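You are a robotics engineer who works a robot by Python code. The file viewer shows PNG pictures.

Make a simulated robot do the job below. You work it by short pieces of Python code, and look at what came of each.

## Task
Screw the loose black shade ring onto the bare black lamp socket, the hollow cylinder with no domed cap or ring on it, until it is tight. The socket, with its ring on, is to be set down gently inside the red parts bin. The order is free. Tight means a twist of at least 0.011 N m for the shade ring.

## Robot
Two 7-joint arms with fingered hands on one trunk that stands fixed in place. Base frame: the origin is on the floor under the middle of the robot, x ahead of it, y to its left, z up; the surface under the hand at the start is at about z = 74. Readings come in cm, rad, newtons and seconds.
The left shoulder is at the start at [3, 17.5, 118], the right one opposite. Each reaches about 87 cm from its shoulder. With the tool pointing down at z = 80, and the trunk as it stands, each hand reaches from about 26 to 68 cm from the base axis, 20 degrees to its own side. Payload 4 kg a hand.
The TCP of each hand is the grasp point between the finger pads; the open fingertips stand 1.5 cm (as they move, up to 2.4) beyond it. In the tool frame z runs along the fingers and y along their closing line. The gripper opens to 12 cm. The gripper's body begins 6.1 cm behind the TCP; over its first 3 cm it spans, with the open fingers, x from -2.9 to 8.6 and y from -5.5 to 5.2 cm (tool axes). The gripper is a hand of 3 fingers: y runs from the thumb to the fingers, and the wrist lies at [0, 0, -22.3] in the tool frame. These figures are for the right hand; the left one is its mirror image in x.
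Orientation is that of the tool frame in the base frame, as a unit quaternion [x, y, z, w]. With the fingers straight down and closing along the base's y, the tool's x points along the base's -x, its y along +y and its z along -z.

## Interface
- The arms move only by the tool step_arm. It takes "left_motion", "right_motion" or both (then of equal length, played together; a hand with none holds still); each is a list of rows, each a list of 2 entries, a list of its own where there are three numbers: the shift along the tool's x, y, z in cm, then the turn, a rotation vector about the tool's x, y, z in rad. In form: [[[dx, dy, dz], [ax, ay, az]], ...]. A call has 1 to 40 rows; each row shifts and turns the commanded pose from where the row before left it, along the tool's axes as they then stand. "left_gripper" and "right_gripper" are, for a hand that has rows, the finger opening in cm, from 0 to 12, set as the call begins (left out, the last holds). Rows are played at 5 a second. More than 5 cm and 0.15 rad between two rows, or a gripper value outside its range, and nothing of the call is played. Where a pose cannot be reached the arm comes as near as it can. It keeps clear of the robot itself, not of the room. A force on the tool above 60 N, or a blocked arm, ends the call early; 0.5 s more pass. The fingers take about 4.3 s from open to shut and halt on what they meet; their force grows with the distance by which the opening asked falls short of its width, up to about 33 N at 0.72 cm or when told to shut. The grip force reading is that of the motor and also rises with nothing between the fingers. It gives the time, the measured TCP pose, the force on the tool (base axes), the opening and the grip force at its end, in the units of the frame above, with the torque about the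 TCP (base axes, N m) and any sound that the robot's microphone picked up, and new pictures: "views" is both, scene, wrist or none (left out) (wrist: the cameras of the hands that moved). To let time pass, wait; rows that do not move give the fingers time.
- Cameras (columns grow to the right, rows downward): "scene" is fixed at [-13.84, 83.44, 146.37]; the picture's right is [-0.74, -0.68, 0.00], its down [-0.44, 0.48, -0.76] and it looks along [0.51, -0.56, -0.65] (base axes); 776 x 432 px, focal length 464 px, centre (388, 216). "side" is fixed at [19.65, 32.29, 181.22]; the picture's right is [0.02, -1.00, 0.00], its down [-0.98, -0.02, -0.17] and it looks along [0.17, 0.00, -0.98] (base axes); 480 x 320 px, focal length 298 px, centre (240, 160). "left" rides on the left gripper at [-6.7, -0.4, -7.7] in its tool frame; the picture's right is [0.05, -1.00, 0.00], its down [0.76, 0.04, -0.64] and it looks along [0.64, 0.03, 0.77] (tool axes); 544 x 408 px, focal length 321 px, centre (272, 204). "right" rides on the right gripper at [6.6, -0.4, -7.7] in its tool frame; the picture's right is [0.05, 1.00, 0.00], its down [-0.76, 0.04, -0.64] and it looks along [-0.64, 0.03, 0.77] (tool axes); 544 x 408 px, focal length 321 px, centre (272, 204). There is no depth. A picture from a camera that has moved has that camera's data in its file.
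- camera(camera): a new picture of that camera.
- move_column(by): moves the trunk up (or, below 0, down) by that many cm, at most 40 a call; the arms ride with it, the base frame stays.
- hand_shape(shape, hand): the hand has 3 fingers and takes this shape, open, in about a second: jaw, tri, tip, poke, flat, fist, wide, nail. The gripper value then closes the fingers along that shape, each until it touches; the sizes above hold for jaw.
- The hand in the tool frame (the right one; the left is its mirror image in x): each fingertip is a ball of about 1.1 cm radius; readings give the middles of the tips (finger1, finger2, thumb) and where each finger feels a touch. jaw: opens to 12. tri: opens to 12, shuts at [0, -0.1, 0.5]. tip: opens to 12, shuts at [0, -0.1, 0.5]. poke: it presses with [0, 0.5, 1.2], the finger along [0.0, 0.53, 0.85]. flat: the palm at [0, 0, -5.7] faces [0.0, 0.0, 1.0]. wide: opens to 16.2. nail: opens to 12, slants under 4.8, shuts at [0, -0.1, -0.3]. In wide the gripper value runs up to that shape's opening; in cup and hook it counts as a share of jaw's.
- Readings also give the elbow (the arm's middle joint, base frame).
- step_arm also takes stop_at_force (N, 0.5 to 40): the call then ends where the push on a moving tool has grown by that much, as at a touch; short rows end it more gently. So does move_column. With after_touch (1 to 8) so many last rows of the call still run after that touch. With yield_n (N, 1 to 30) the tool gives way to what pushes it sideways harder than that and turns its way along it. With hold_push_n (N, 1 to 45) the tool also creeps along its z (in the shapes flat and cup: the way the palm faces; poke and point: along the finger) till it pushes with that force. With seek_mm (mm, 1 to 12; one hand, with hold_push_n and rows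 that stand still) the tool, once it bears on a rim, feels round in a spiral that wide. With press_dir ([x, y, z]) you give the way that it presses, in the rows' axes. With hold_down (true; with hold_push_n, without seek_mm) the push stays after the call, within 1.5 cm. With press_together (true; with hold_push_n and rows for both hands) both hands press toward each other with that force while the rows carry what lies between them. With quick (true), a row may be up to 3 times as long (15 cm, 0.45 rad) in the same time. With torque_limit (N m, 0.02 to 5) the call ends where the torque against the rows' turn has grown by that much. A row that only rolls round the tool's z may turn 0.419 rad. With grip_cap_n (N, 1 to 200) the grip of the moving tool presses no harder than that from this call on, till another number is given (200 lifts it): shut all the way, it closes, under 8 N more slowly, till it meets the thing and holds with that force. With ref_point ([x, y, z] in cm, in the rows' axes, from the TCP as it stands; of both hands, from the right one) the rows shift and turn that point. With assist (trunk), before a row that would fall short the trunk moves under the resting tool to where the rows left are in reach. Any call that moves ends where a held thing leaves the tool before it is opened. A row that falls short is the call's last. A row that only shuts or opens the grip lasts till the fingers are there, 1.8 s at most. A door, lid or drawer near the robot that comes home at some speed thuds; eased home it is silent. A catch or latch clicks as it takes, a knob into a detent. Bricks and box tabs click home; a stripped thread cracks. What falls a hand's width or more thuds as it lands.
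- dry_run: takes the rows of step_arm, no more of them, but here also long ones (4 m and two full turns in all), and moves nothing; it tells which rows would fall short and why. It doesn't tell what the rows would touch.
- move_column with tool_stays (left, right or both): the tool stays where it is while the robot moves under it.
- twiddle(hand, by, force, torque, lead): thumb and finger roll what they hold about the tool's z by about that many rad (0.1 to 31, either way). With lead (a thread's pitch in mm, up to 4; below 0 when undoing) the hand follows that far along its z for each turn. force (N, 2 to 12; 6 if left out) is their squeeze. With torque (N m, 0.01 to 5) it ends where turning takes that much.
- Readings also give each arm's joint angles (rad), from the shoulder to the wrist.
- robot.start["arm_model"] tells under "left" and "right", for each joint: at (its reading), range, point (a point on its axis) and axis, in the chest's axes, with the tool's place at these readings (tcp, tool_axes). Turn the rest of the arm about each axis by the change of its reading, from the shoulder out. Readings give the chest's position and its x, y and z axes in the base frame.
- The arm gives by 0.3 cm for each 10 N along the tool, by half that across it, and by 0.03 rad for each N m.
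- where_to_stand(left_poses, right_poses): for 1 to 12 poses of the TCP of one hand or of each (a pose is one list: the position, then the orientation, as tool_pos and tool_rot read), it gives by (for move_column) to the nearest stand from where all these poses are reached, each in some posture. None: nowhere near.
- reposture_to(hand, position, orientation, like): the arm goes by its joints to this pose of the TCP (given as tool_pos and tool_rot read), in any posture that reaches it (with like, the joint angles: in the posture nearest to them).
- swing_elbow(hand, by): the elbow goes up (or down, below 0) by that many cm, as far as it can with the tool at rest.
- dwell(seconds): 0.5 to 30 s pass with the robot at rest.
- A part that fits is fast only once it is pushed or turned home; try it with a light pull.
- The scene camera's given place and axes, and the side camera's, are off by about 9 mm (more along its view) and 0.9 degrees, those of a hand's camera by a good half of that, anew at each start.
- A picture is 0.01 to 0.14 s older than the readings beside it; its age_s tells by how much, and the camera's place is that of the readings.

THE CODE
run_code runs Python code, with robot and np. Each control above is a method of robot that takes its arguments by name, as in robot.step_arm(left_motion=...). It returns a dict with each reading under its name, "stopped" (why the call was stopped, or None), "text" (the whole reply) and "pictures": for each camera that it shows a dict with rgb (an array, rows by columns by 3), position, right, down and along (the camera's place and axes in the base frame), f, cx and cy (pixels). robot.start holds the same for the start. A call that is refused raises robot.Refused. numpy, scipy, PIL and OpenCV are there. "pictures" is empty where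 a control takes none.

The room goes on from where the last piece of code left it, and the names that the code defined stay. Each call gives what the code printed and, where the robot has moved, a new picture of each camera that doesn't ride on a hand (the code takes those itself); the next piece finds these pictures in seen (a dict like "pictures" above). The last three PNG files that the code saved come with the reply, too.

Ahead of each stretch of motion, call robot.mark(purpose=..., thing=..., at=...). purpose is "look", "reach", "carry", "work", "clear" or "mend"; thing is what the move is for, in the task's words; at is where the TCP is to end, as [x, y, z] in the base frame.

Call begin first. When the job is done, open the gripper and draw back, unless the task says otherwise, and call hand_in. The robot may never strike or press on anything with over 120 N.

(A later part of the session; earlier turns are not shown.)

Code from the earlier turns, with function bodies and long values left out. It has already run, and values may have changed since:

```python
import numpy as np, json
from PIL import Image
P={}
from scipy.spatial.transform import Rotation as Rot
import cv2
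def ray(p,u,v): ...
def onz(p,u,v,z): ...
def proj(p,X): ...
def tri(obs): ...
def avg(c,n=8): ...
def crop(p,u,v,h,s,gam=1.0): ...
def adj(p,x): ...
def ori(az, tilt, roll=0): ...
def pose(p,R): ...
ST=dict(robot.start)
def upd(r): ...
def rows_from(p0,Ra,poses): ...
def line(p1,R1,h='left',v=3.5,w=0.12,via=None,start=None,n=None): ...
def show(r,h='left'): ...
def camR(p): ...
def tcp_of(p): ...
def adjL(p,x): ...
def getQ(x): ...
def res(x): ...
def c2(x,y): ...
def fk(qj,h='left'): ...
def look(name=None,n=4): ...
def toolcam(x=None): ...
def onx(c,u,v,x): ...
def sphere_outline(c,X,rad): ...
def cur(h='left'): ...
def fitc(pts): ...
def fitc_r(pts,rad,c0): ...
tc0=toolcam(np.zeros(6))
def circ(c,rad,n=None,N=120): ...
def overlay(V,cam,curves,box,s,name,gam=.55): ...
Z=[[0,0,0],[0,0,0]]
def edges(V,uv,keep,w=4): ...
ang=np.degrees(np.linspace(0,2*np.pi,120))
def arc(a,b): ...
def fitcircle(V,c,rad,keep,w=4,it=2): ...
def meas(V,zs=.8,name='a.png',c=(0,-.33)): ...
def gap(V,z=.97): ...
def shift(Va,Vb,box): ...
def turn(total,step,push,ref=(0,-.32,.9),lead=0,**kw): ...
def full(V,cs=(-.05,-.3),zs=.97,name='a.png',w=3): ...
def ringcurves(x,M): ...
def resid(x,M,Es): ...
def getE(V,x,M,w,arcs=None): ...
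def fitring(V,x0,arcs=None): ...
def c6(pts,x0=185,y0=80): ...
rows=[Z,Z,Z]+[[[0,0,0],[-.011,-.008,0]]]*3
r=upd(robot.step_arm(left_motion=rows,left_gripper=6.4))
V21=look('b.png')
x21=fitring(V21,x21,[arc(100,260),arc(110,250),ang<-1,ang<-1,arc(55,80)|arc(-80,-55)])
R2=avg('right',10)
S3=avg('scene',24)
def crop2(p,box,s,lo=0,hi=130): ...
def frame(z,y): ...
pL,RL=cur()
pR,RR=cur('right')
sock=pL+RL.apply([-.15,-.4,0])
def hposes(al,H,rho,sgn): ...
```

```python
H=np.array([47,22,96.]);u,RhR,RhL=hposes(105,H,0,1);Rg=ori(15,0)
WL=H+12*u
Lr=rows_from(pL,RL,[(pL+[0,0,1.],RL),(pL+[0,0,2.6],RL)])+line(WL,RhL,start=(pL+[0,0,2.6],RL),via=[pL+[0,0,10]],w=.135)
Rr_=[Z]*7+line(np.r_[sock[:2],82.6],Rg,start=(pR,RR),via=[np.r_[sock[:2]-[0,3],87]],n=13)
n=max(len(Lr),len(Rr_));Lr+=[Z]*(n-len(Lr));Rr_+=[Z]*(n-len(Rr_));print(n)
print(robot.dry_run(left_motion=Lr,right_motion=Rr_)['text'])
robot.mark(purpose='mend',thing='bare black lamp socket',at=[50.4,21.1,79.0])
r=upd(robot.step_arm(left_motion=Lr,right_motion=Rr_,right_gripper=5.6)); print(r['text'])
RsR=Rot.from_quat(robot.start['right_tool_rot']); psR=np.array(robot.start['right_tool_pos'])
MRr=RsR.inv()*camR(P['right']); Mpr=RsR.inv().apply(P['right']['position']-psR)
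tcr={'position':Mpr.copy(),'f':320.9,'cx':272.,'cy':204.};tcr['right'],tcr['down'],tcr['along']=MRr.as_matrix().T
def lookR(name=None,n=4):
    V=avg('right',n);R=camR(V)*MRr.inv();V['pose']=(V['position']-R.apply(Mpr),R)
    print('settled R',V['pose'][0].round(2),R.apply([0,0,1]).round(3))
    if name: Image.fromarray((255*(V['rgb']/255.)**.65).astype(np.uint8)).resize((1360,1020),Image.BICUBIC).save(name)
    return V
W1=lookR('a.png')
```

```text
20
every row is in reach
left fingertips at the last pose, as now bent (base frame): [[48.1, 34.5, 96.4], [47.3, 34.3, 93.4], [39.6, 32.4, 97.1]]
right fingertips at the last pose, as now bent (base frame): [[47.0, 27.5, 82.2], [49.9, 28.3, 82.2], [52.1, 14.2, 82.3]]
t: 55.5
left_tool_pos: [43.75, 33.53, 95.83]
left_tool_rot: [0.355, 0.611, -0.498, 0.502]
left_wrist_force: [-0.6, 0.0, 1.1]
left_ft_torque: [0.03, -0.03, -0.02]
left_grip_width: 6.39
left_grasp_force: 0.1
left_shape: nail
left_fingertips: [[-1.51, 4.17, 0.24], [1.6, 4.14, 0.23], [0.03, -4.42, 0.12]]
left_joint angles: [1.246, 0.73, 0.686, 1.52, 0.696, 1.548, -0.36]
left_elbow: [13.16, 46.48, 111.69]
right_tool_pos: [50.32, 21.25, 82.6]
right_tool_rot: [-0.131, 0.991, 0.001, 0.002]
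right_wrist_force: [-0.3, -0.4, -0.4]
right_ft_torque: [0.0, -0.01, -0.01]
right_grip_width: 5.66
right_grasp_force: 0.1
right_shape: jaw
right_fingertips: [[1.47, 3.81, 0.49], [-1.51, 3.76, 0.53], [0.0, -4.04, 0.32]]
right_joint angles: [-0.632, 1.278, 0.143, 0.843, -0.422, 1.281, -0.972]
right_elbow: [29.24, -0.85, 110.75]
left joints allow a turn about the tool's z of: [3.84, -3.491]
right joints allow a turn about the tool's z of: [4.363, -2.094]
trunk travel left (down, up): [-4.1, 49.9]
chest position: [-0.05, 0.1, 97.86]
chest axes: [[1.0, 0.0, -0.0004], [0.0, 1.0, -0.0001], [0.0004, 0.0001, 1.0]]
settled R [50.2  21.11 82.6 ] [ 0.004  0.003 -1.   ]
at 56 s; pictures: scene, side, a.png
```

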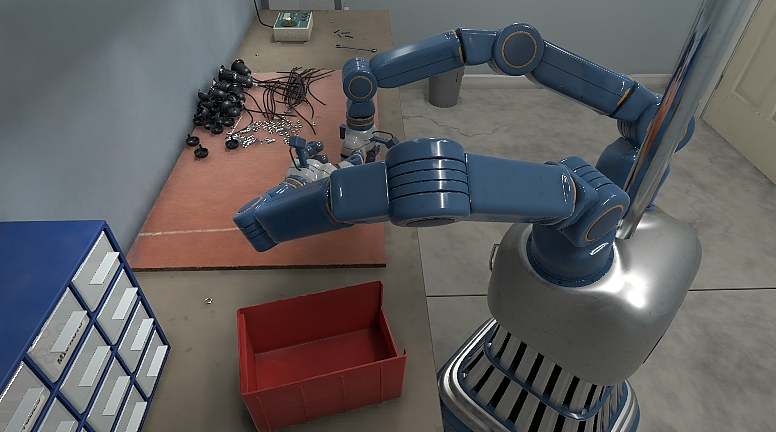

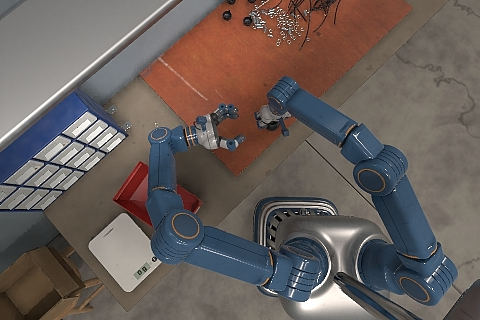

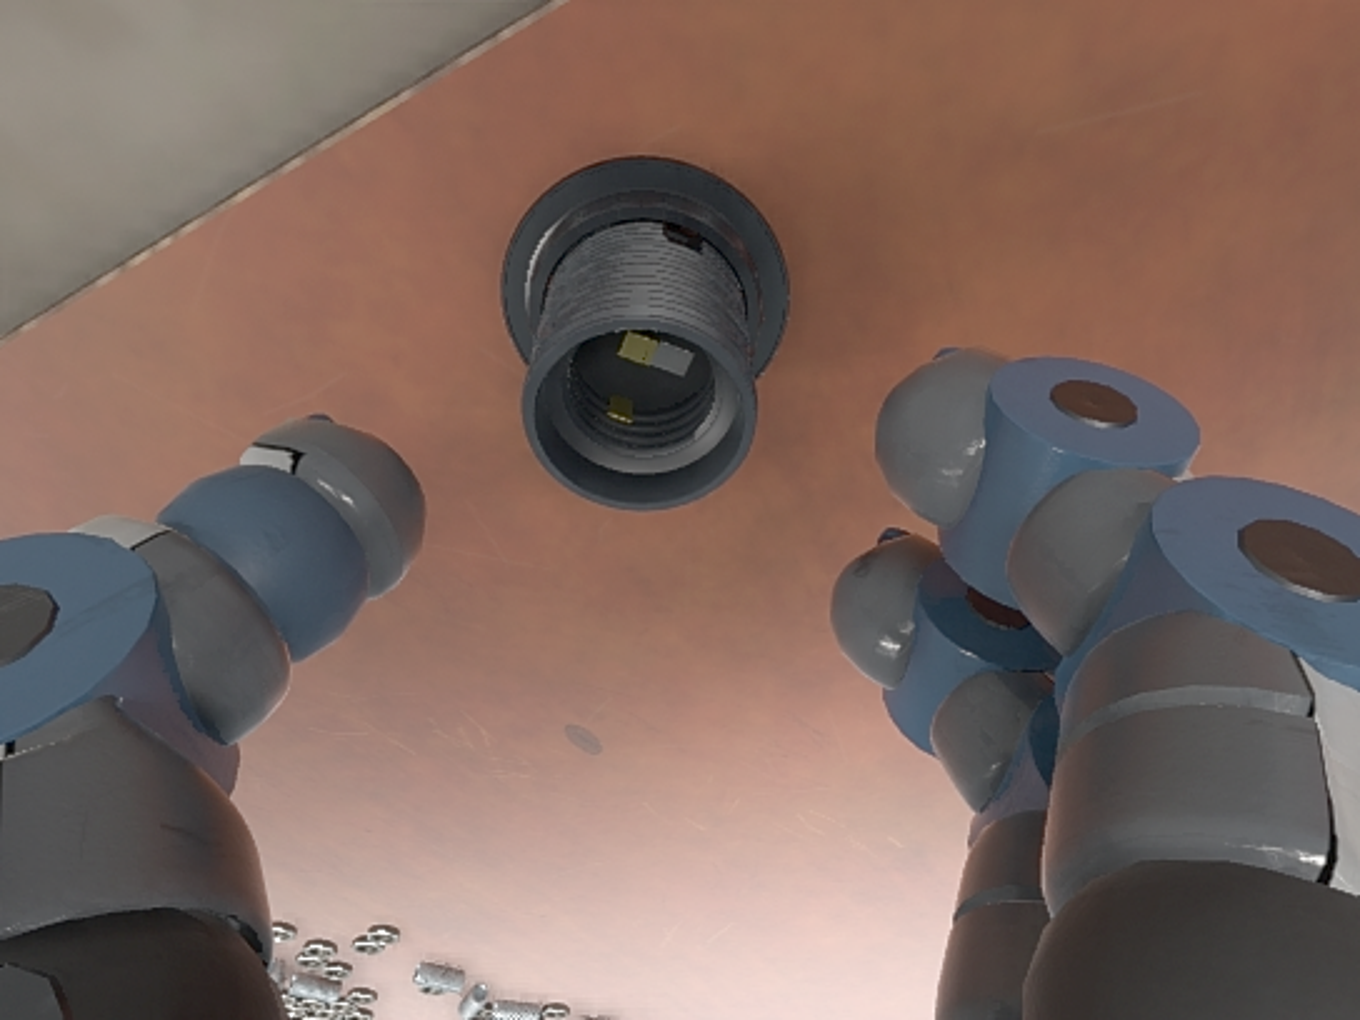

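```python
e=np.array([(522,405),(535,365),(575,332),(640,318),(705,333),(745,370),(758,410),(742,462),(698,497),(640,510),(580,495),(538,458)])/2.5
for z in (3.0,3.2,3.4): print(z,fitc([onz(tcr,a,b,z) for a,b in e]))
e2=np.array([(501,285),(520,222),(570,175),(645,155),(720,176),(770,224),(790,290),(780,338),(510,332)])/2.5
print(fitc([onz(tcr,a,b,7.35) for a,b in e2]))
im=np.array(Image.fromarray((255*(W1['rgb']/255.)**.65).astype(np.uint8)).resize((1632,1224),Image.BICUBIC))
for X in np.array(ST['right_fingertips']):
    cv2.polylines(im,[(sphere_outline(tcr,X,1.1)*3).astype(np.int32)],True,(255,255,0),1)
Image.fromarray(im[150:950,150:1400]).save('a.png')
```

```text
3.0 (array([-0.61663853, -0.6064237 ]), np.float64(1.8372747271247438))
3.2 (array([-0.75053149, -0.61076326]), np.float64(1.8717700587093076))
3.4 (array([-0.88442445, -0.61510281]), np.float64(1.906265390293872))
(array([-0.72215807, -0.64340098]), np.float64(2.871202628209526))
at 56 s; pictures: a.png
```

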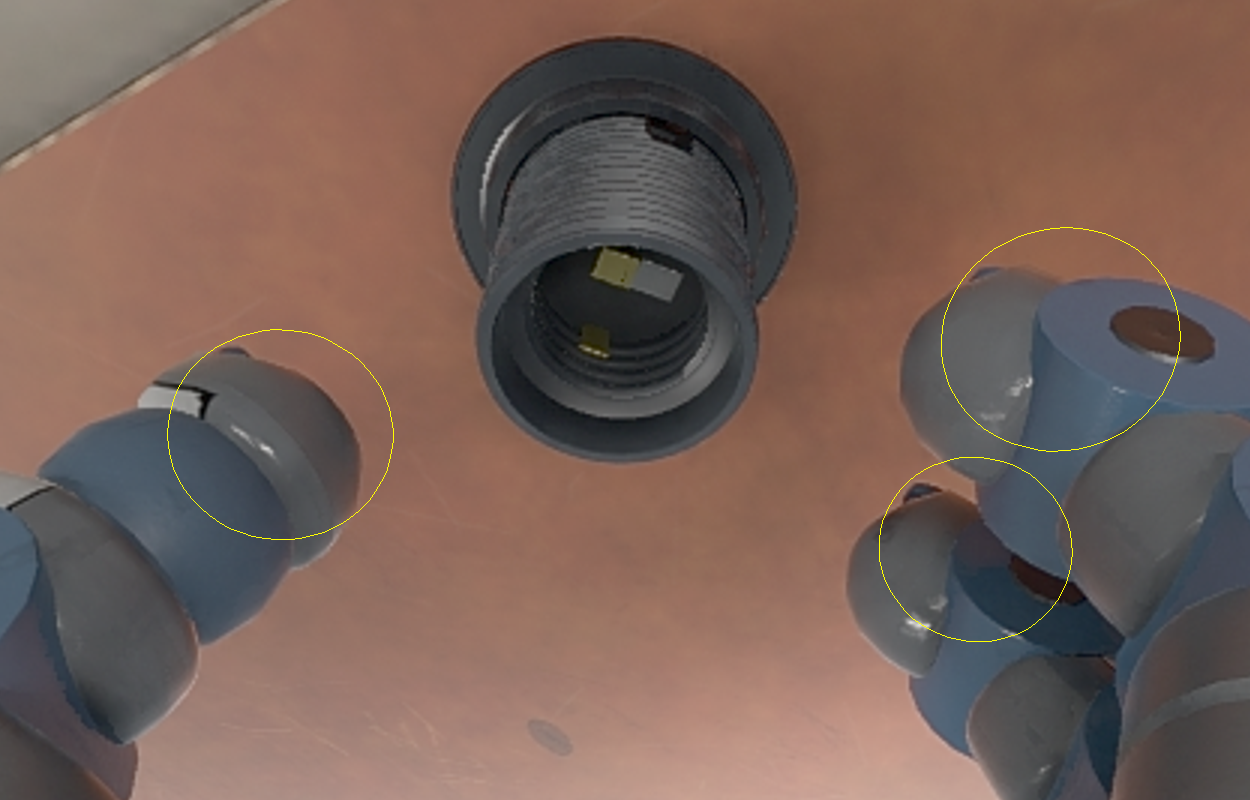

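```python
rows=[[[-.05,-.05,.6],[0,0,0]],[[-.08,-.08,1.1],[0,0,0]],[[-.07,-.07,1.1],[0,0,0]],[[0,0,.5],[0,0,0]],[[0,0,.2],[0,0,0]]]
r=upd(robot.step_arm(right_motion=rows,right_gripper=4.8))
r=upd(robot.step_arm(right_motion=[Z],right_gripper=0,grip_cap_n=8)); show(r,'right')
W2=lookR('a.png')
```

```text
t: 58.6
right_tool_pos: [50.5, 21.06, 79.17]
right_tool_rot: [-0.131, 0.991, 0.001, 0.002]
right_wrist_force: [0.7, -0.2, 0.7]
right_mean force: [-0.15, 0.08, -0.13]
right_ft_torque: [0.01, 0.0, -0.02]
right_grip_width: 2.93
right_grasp_force: 8.0
right_shape: jaw
right_fingertips: [[1.6, 2.52, 0.57], [-1.64, 2.59, 0.53], [-0.02, -2.51, 0.34]]
right_touch: [[1.03, 1.92, 0.36], [-1.22, 1.87, 0.47], [0.01, -1.67, 0.34]]
right_joint angles: [-0.613, 1.321, 0.134, 0.862, -0.433, 1.215, -0.97]
right_elbow: [29.81, -0.84, 109.06]
right joints allow a turn about the tool's z of: [4.363, -2.094]
trunk travel left (down, up): [-4.1, 49.9]
chest position: [-0.05, 0.1, 97.86]
settled R [50.43 21.03 79.11] [ 0.004  0.002 -1.   ]
at 59 s; pictures: scene, side, a.png
```

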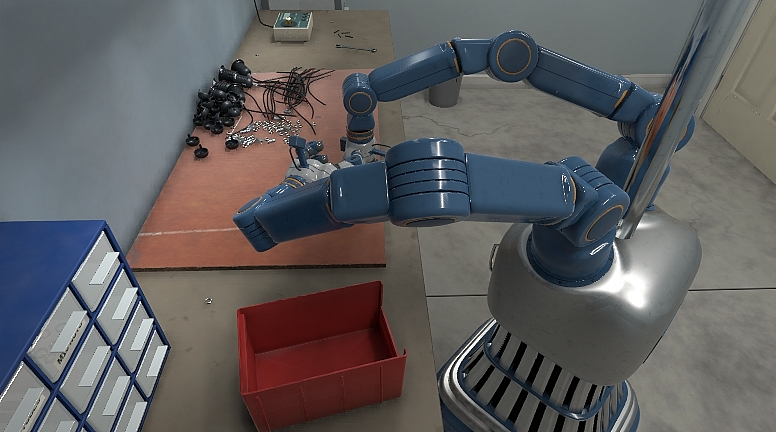

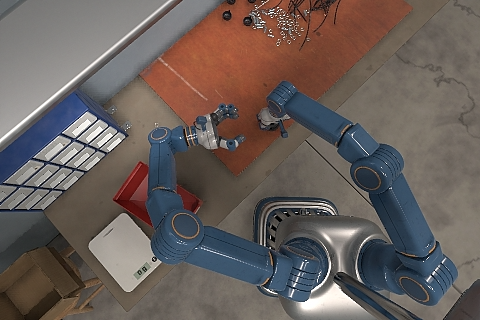

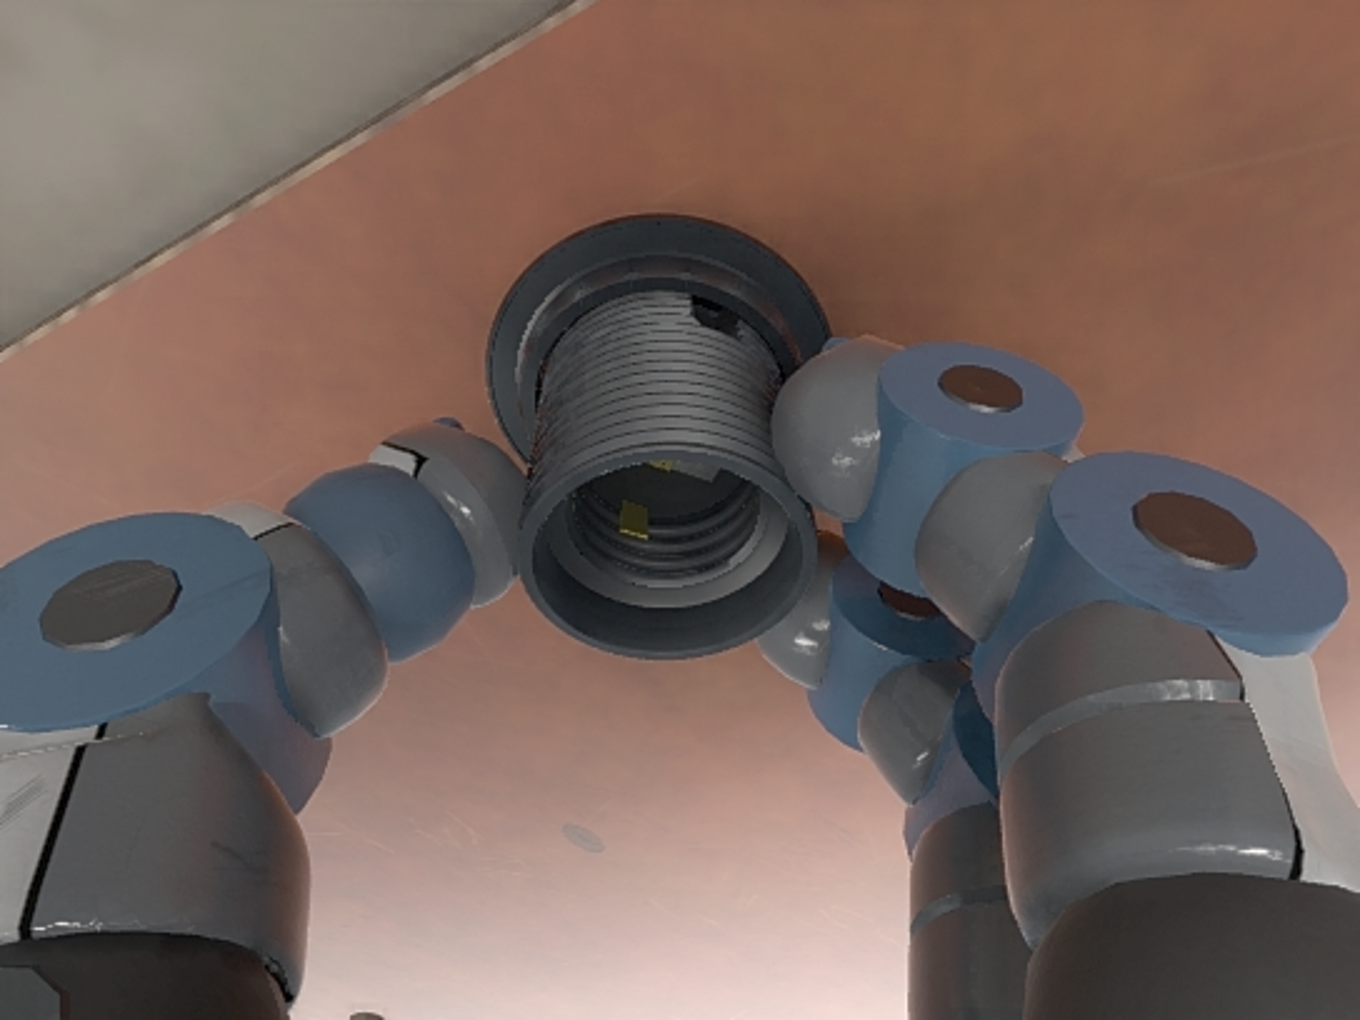

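```python
robot.mark(purpose='mend',thing='bare black lamp socket, turned mouth down',at=H.tolist())
r=upd(robot.hand_shape(shape='jaw',hand='left'))
r=upd(robot.step_arm(right_motion=[[[0,0,-d],[0,0,0]] for d in (.2,.3,.3,.4,.6)])); show(r,'right')
W3=lookR('a.png')
```

```text
t: 60.9
right_tool_pos: [50.54, 20.9, 80.92]
right_tool_rot: [-0.131, 0.991, 0.002, 0.002]
right_wrist_force: [0.3, 0.7, 0.2]
right_ft_torque: [-0.01, 0.0, 0.0]
right_grip_width: 2.96
right_grasp_force: 7.4
right_shape: jaw
right_fingertips: [[1.52, 2.54, 0.39], [-1.64, 2.59, 0.53], [-0.02, -2.51, 0.34]]
right_touch: [[0.99, 1.9, 0.33], [-1.25, 1.9, 0.47], [-0.04, -1.62, 0.29]]
right_joint angles: [-0.62, 1.295, 0.138, 0.855, -0.428, 1.246, -0.974]
right_elbow: [29.63, -1.06, 109.47]
right joints allow a turn about the tool's z of: [4.363, -2.094]
trunk travel left (down, up): [-4.1, 49.9]
chest position: [-0.06, 0.1, 97.86]
settled R [50.43 20.86 80.91] [ 0.005  0.002 -1.   ]
at 61 s; pictures: scene, side, a.png
```

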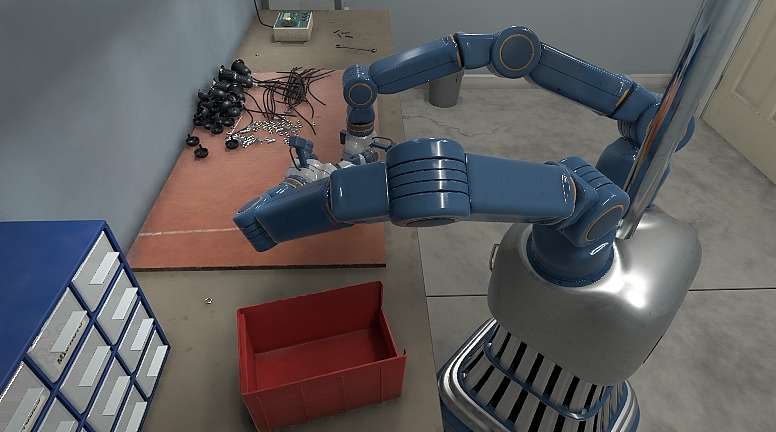

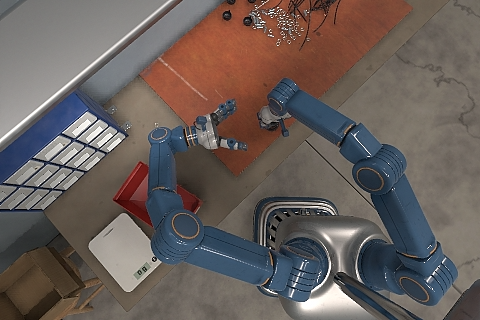

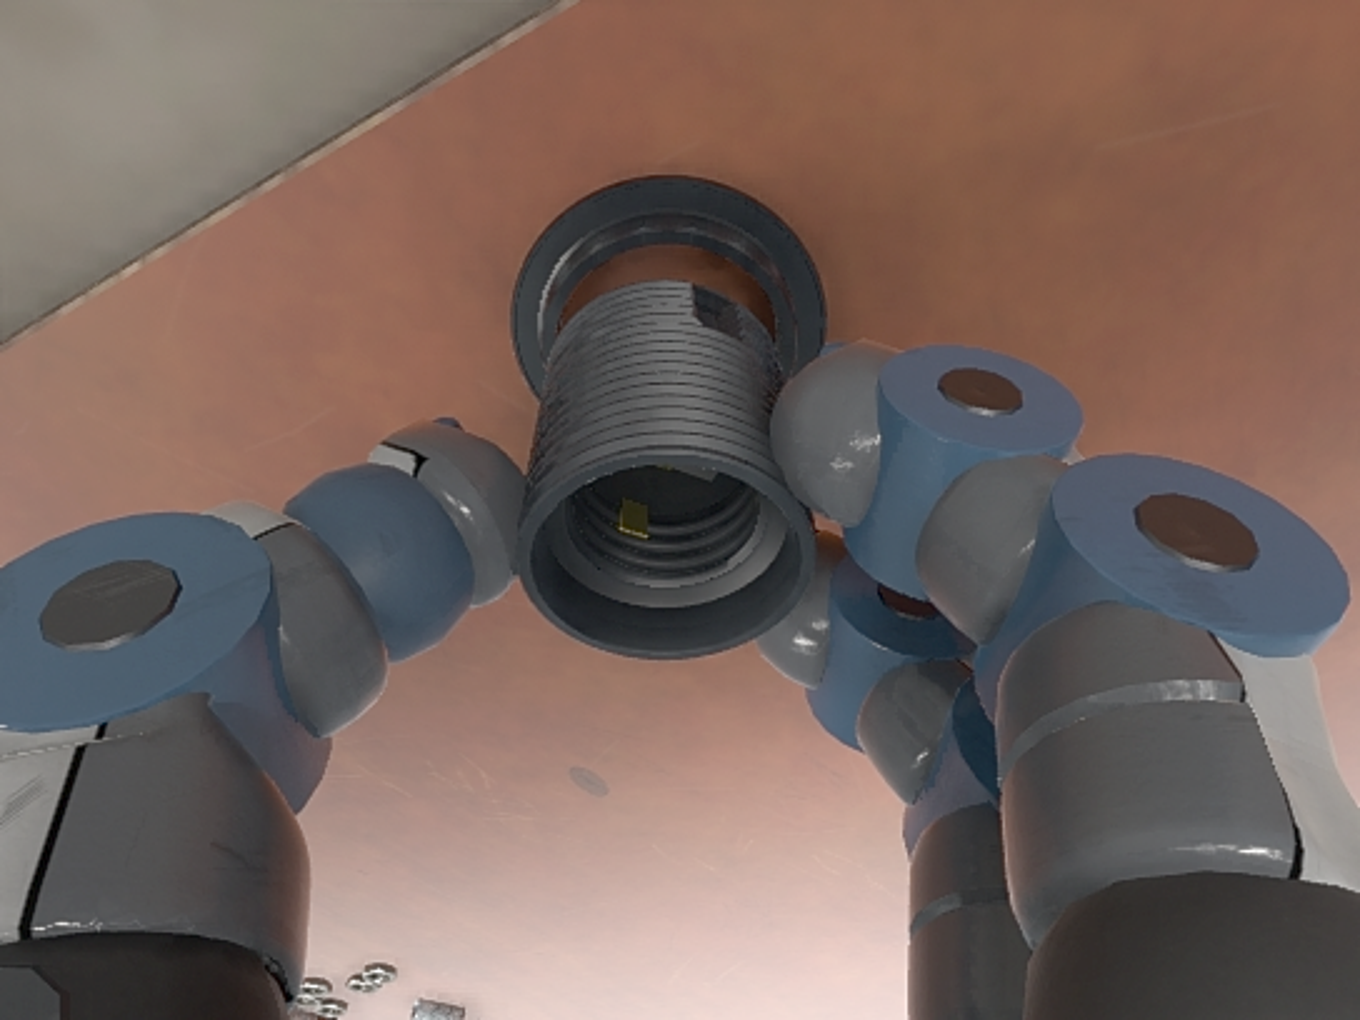

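```python
pL,RL=cur();pR,RR=cur('right')
Rr_=line(H,RhR,start=(pR,RR),via=[pR+[0,0,6]],w=.125)
axis0=H+RhR.apply([-.05,.27,0])-RhL.apply([0,.27,0])
Lr=line(axis0+6.8*u,RhL,start=(pL,RL),n=6)
Lr=[Z]*(len(Rr_)+2-len(Lr))+Lr;Rr_+=[Z]*2
print(robot.dry_run(left_motion=Lr,right_motion=Rr_)['text'])
r=upd(robot.step_arm(left_motion=Lr,right_motion=Rr_,left_gripper=5.2)); print(r['text'])
V22=look('a.png');W4=lookR('b.png')
```

```text
every row is in reach
left fingertips at the last pose, as now bent (base frame): [[52.1, 29.8, 96.2], [51.3, 29.6, 93.2], [38.4, 26.4, 98.4]]
right fingertips at the last pose, as now bent (base frame): [[45.5, 22.2, 98.5], [48.4, 23.1, 98.6], [46.9, 22.5, 93.4]]
t: 64.5
left_tool_pos: [44.96, 28.37, 96.5]
left_tool_rot: [0.352, 0.611, -0.502, 0.501]
left_wrist_force: [-0.2, 0.2, 0.4]
left_ft_torque: [-0.01, 0.01, 0.0]
left_grip_width: 5.21
left_grasp_force: 0.1
left_shape: jaw
left_fingertips: [[-1.46, 3.63, 0.54], [1.64, 3.65, 0.48], [-0.01, -3.73, 0.22]]
left_joint angles: [1.201, 0.689, 0.714, 1.656, 0.752, 1.419, -0.389]
left_elbow: [13.41, 45.19, 113.27]
right_tool_pos: [47.01, 22.22, 95.75]
right_tool_rot: [-0.091, 0.704, 0.699, -0.093]
right_wrist_force: [0.8, -0.7, 0.0]
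right_ft_torque: [0.01, 0.02, 0.01]
right_grip_width: 3.0
right_grasp_force: 8.2
right_shape: jaw
right_fingertips: [[1.52, 2.54, 0.39], [-1.49, 2.66, 0.33], [-0.02, -2.51, 0.34]]
right_touch: [[0.98, 1.91, 0.32], [-1.07, 1.8, 0.39], [0.01, -1.61, 0.28]]
right_joint angles: [0.283, 1.386, 1.082, 1.436, 0.246, 0.745, -1.77]
right_elbow: [35.79, -24.67, 100.0]
left joints allow a turn about the tool's z of: [4.014, -3.491]
right joints allow a turn about the tool's z of: [5.236, -1.92]
trunk travel left (down, up): [-4.1, 49.9]
chest position: [-0.05, 0.09, 97.86]
chest axes: [[1.0, 0.0, -0.0005], [0.0, 1.0, 0.0], [0.0005, 0.0, 1.0]]
settled [44.91 28.5  96.49] z axis [ 0.254 -0.967  0.002] y axis [ 0.934  0.244 -0.262]
settled R [46.97 22.22 95.84] [-0.256  0.967 -0.006]
at 65 s; pictures: scene, side, a.png, b.png
```

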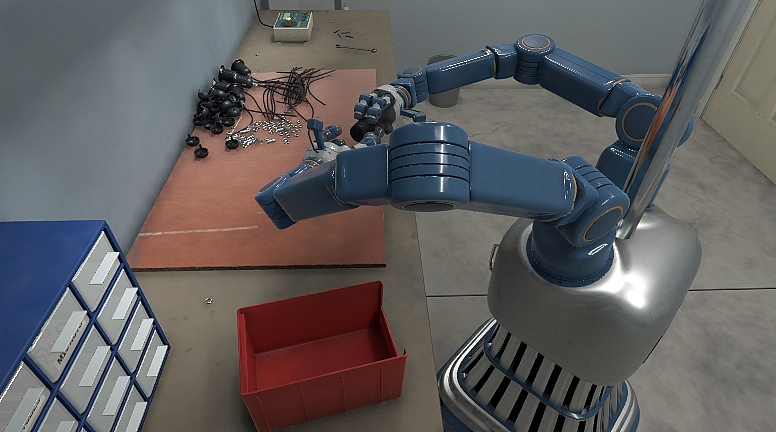

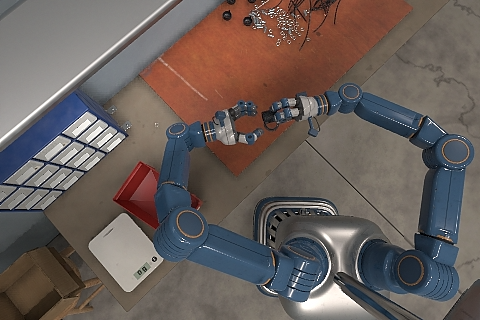

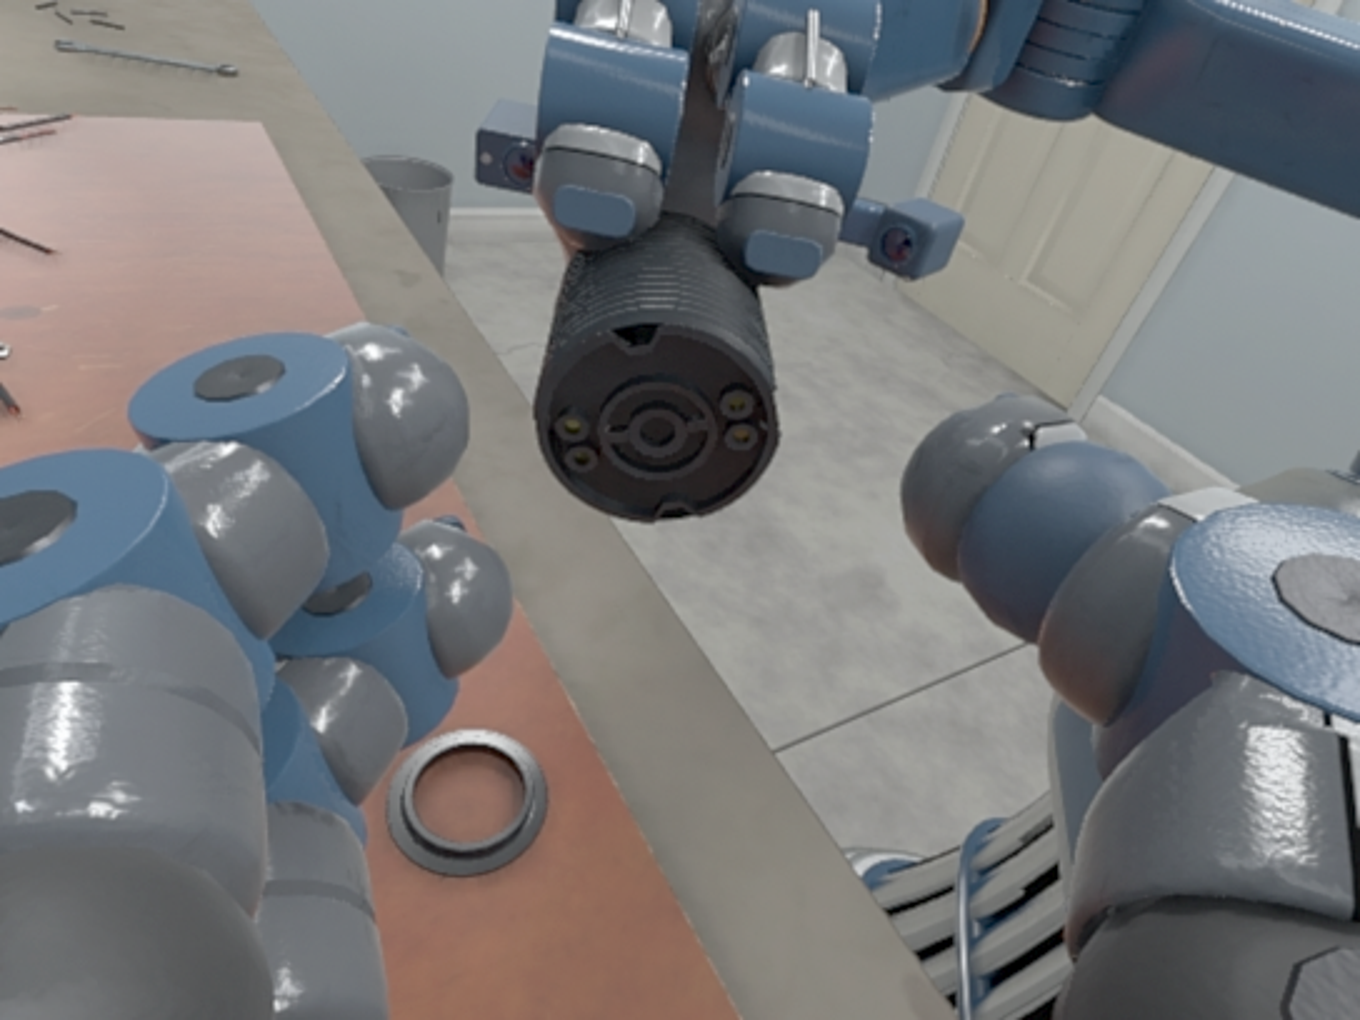

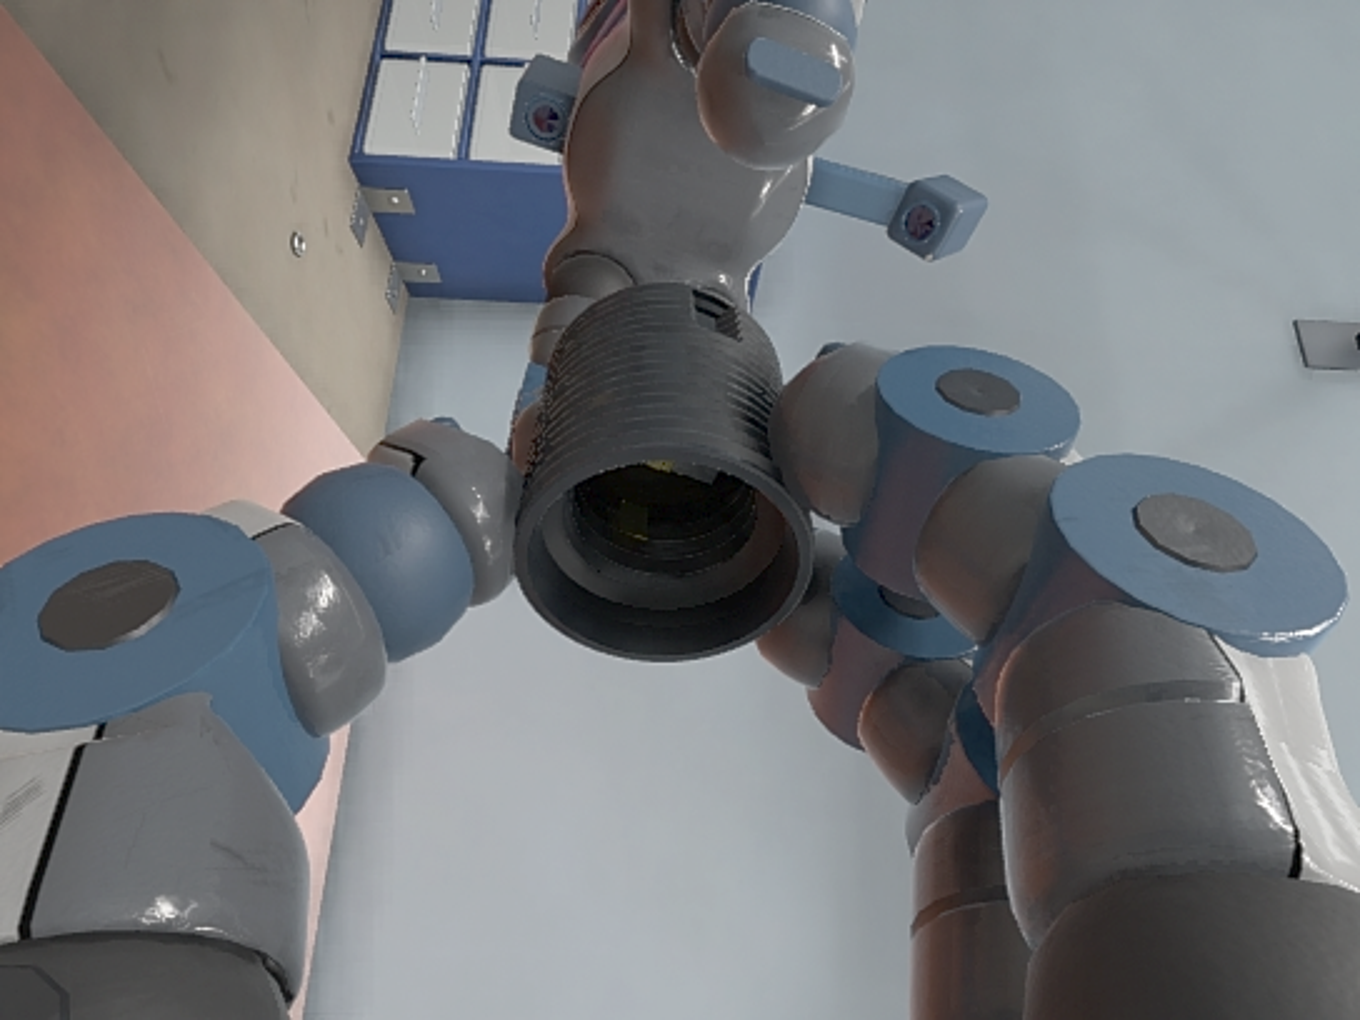

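```python
e=np.array([(535,420),(548,378),(590,338),(690,327),(735,350),(768,390),(778,430),(762,475),(720,508),(640,521),(585,503),(548,466)])/2.5
for z in (2.5,2.7,2.9,3.1): print(z,fitc([onz(tc0,a,b,z) for a,b in e]))
pL,RL=cur();pR,RR=cur('right')
print(RL.inv().apply(pR+RR.apply([-.05,.27,3.93])-pL))
e=np.array([(386,805),(410,752),(472,728),(530,750),(549,797),(525,850),(465,875),(410,858)])/2.5
print('ring',fitc([onz(V22,a,b,75.3) for a,b in e]))
print(robot.dry_run(left_motion=[[[.4,0,3.1],[0,0,0]]])['text'])
```

```text
2.5 (array([0.2503839 , 0.37051416]), np.float64(1.8389306707830957))
2.7 (array([0.38670559, 0.38579121]), np.float64(1.874978822469508))
2.9 (array([0.52302729, 0.40106825]), np.float64(1.9110269741559203))
3.1 (array([0.65934898, 0.4163453 ]), np.float64(1.9470751258423329))
[0.37591163 0.57472942 2.60432557]
ring (array([50.18880353, 21.54075142]), np.float64(2.890382382574578))
every row is in reach
left fingertips at the last pose, as now bent (base frame): [[49.6, 26.0, 96.7], [48.9, 25.8, 93.7], [42.3, 24.2, 97.1]]
at 65 s; pictures: scene, side
```

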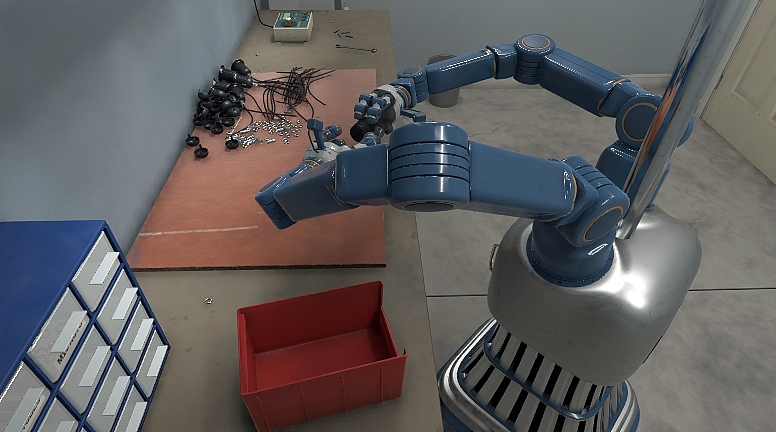

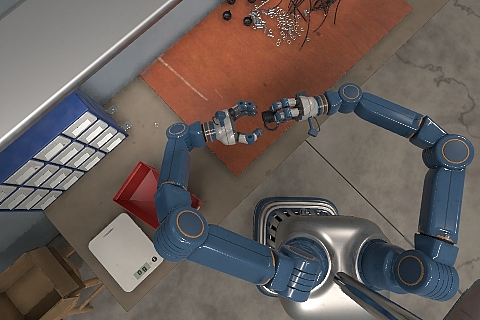

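```python
robot.mark(purpose='reach',thing='bare black lamp socket (handover)',at=(pL+RL.apply([.45,.15,3.4])).round(1).tolist())
rows=[[[.15,.05,.6],[0,0,0]],[[.2,.06,1.1],[0,0,0]],[[.1,.04,1.0],[0,0,0]],[[0,0,.5],[0,0,0]],[[0,0,.2],[0,0,0]]]
r=upd(robot.step_arm(left_motion=rows,left_gripper=4.6)); print(r['stopped'],r.get('left_touch'),r['left_wrist_force'])
V23=look('a.png')
for z in (-.7,-.5,-.3): print(fitcircle(V23,[.05+(z+.55)*.9,.25,z],1.93,arc(-80,50),w=8)[:3])
```

```text
None None [-0.1, 0.3, 0.6]
settled [45.97 25.18 96.15] z axis [ 0.254 -0.967  0.003] y axis [ 0.934  0.244 -0.26 ]
(array([ 0.137,  0.184, -0.7  ]), np.float64(1.965), np.float64(0.0072))
(array([ 0.333,  0.201, -0.5  ]), np.float64(2.021), np.float64(0.0074))
(array([ 0.533,  0.217, -0.3  ]), np.float64(2.073), np.float64(0.0075))
at 66 s; pictures: scene, side, a.png
```

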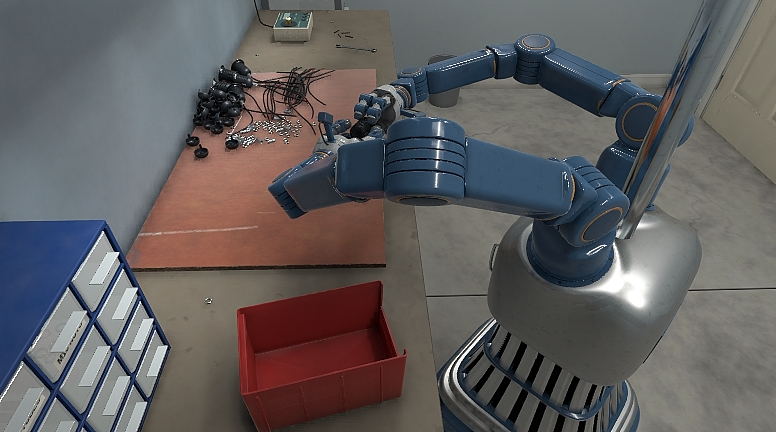

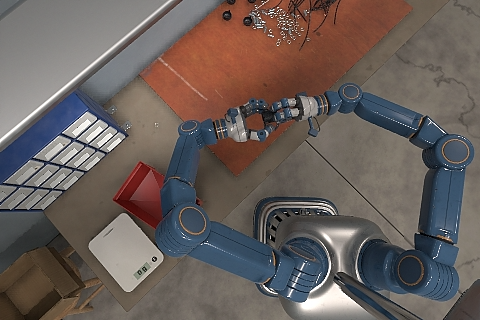

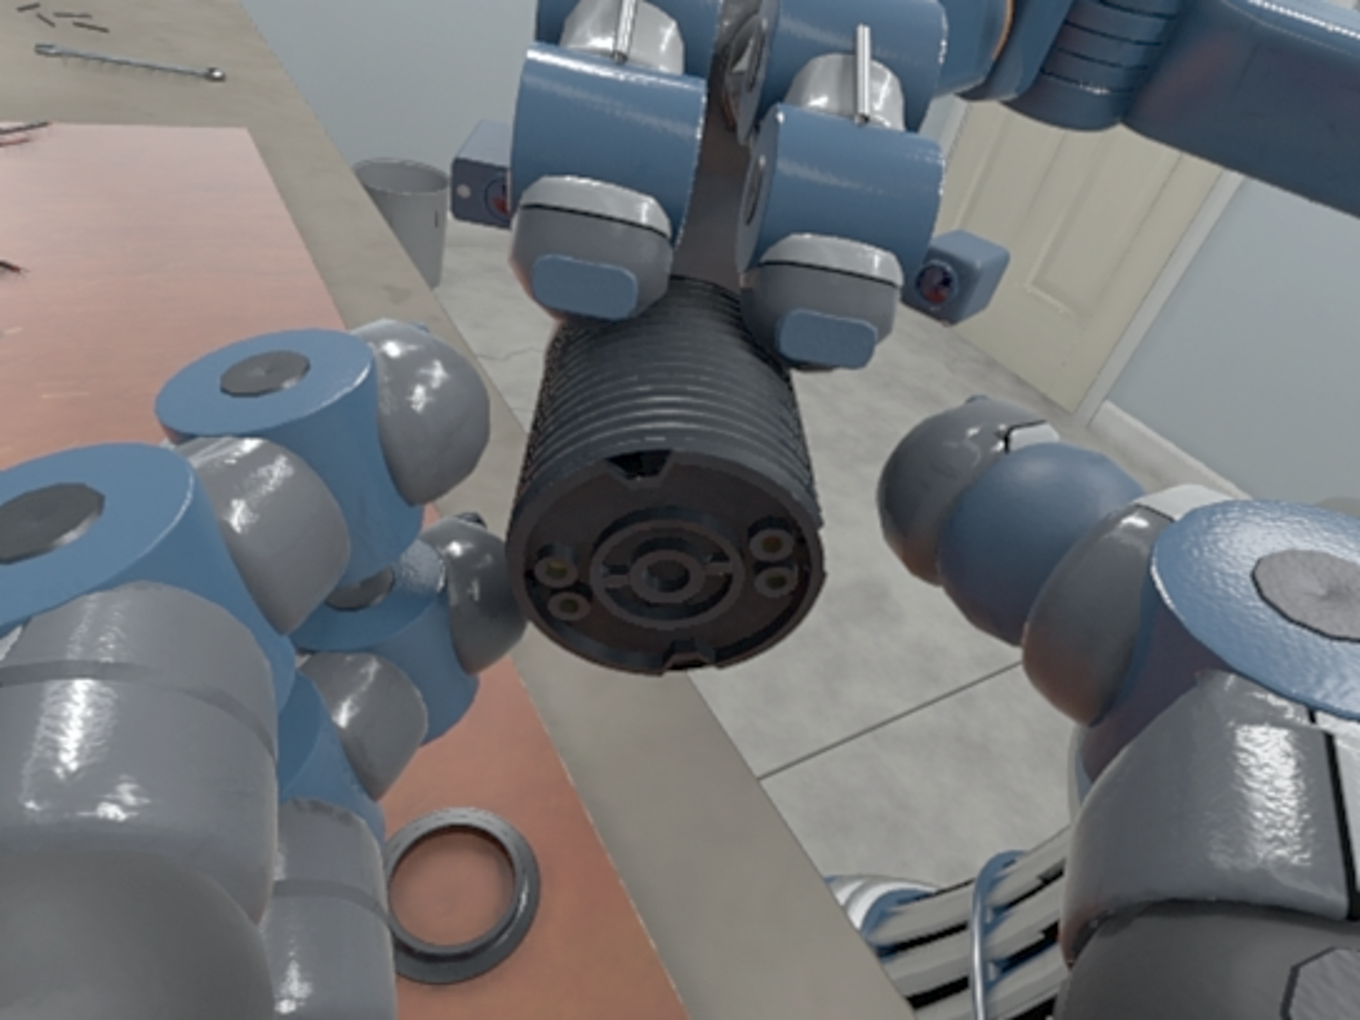

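```python
r=upd(robot.step_arm(left_motion=[[[.05,0,0],[0,0,0]]],left_gripper=0,grip_cap_n=12)); print(r['text'])
V24=look('a.png')
```

```text
t: 67.2
left_tool_pos: [46.01, 25.24, 96.17]
left_tool_rot: [0.352, 0.611, -0.502, 0.501]
left_wrist_force: [1.4, -0.8, -0.2]
left_ft_torque: [0.01, 0.01, 0.02]
left_grip_width: 2.96
left_grasp_force: 11.8
left_shape: jaw
left_fingertips: [[-1.58, 2.51, 0.46], [1.6, 2.5, 0.52], [-0.01, -2.67, 0.34]]
left_touch: [[-1.09, 1.71, 0.5], [1.06, 1.78, 0.5], [0.15, -1.79, 0.26]]
left_joint angles: [1.159, 0.695, 0.724, 1.716, 0.78, 1.332, -0.417]
left_elbow: [14.39, 44.96, 113.18]
right_tool_pos: [46.98, 22.25, 95.76]
right_tool_rot: [-0.091, 0.704, 0.698, -0.093]
right_wrist_force: [-0.8, 0.2, 0.0]
right_ft_torque: [0.02, -0.03, 0.01]
right_grip_width: 3.04
right_grasp_force: 8.5
right_shape: jaw
right_fingertips: [[1.52, 2.54, 0.39], [-1.49, 2.66, 0.33], [-0.02, -2.51, 0.34]]
right_touch: [[0.99, 1.81, 0.41], [-1.04, 1.75, 0.43], [-0.04, -1.57, 0.22]]
right_joint angles: [0.281, 1.386, 1.082, 1.436, 0.246, 0.745, -1.77]
right_elbow: [35.79, -24.67, 100.0]
left joints allow a turn about the tool's z of: [4.014, -3.665]
trunk travel left (down, up): [-4.1, 49.9]
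chest position: [-0.05, 0.1, 97.86]
chest axes: [[1.0, 0.0, -0.0004], [0.0, 1.0, -0.0001], [0.0004, 0.0001, 1.0]]
settled [45.84 25.27 96.01] z axis [ 0.254 -0.967  0.005] y axis [ 0.934  0.244 -0.262]
at 67 s; pictures: scene, side, a.png
```

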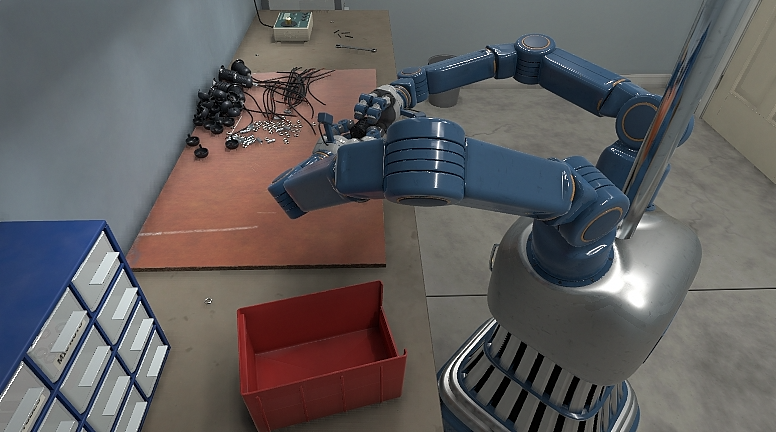

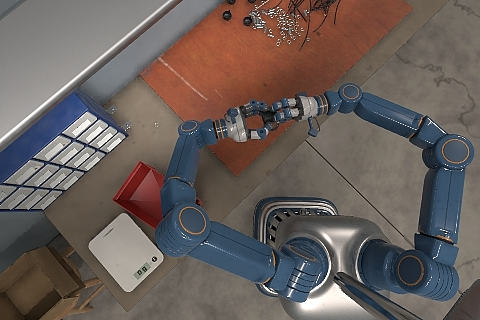

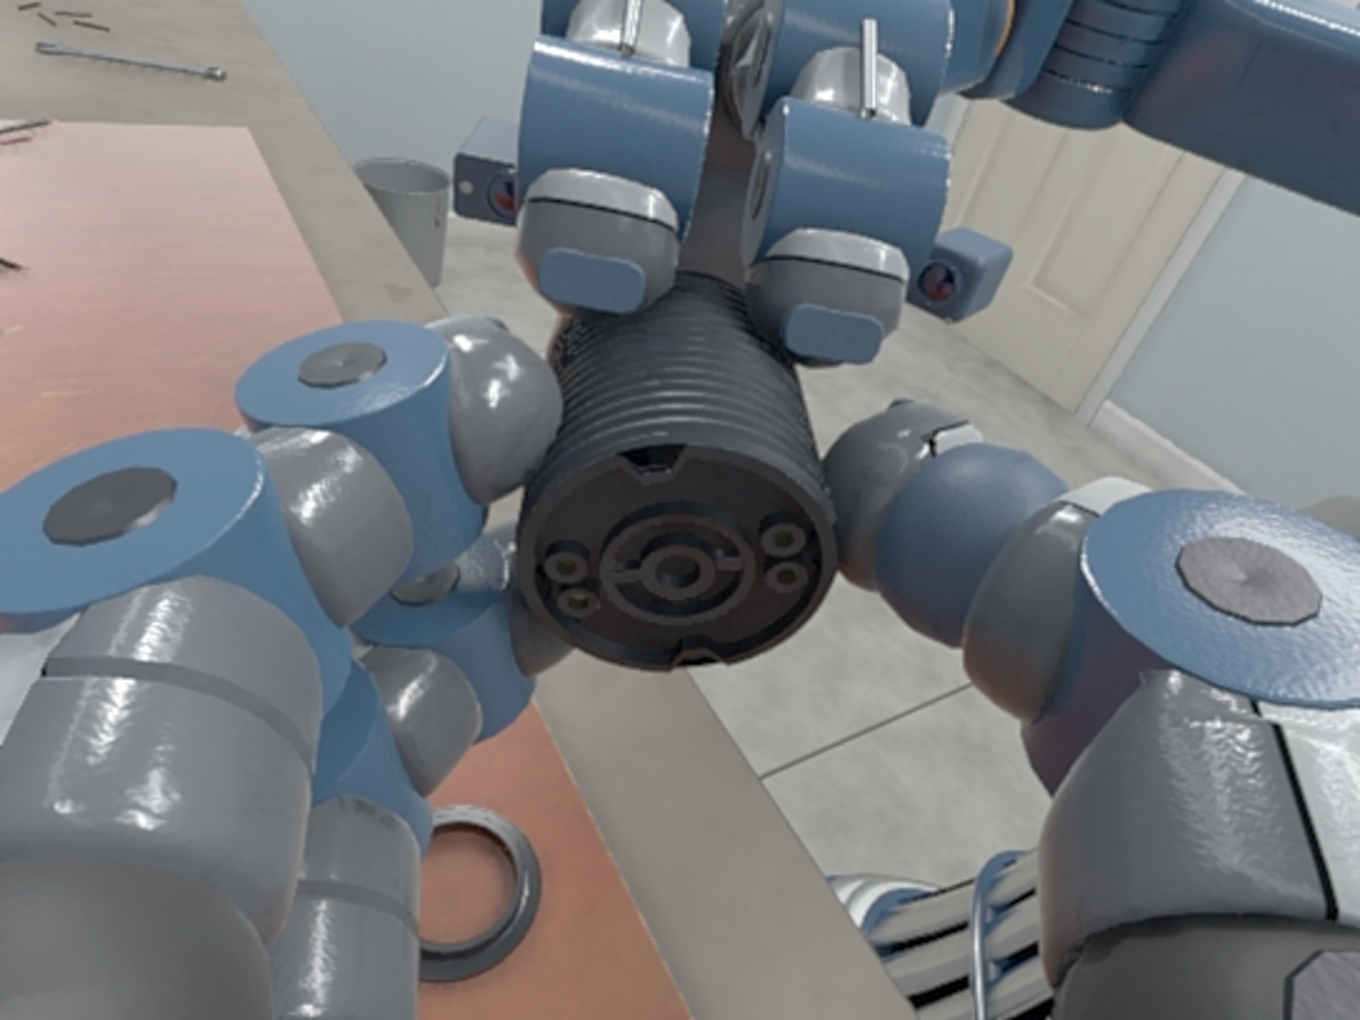

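```python
pL,RL=cur();pR,RR=cur('right')
ringp=np.array([50.35,21.25,75.2])
w_=np.cross(u,[0,0,1.]);Rs_=frame(u*np.cos(.35)-np.array([0,0,np.sin(.35)]),w_)
ps_=ringp-14*u+[0,0,9]
Rr_=[Z,Z]+[[[0,0,-d],[0,0,0]] for d in (.8,1.7,2.5)]+line(ps_,Rs_,start=(pR+RR.apply([0,0,-5]),RR),via=[pR+RR.apply([0,0,-13])],w=.135)
Rk=ori(62,0)
Lr=[Z]*6+line(np.r_[ringp[:2],80.8]-Rk.apply([0,.1,0]),Rk,start=(pL,RL),w=.135)
n=max(len(Lr),len(Rr_));Lr+=[Z]*(n-len(Lr));Rr_+=[Z]*(n-len(Rr_));print(n)
ex=[[[0,0,2],[0,0,0]],[[0,0,0],[0,0,3]],[[0,0,0],[0,0,2.8]]]
print(robot.dry_run(left_motion=Lr+ex,right_motion=Rr_+[Z]*3)['text'])
```

```text
26
every row is in reach
left fingertips at the last pose, as now bent (base frame): [[48.0, 22.8, 78.2], [48.0, 19.6, 78.2], [53.1, 21.2, 78.4]]
right fingertips at the last pose, as now bent (base frame): [[56.1, 9.2, 85.6], [56.5, 8.3, 82.8], [51.4, 7.3, 84.3]]
at 67 s; pictures: scene, side
```

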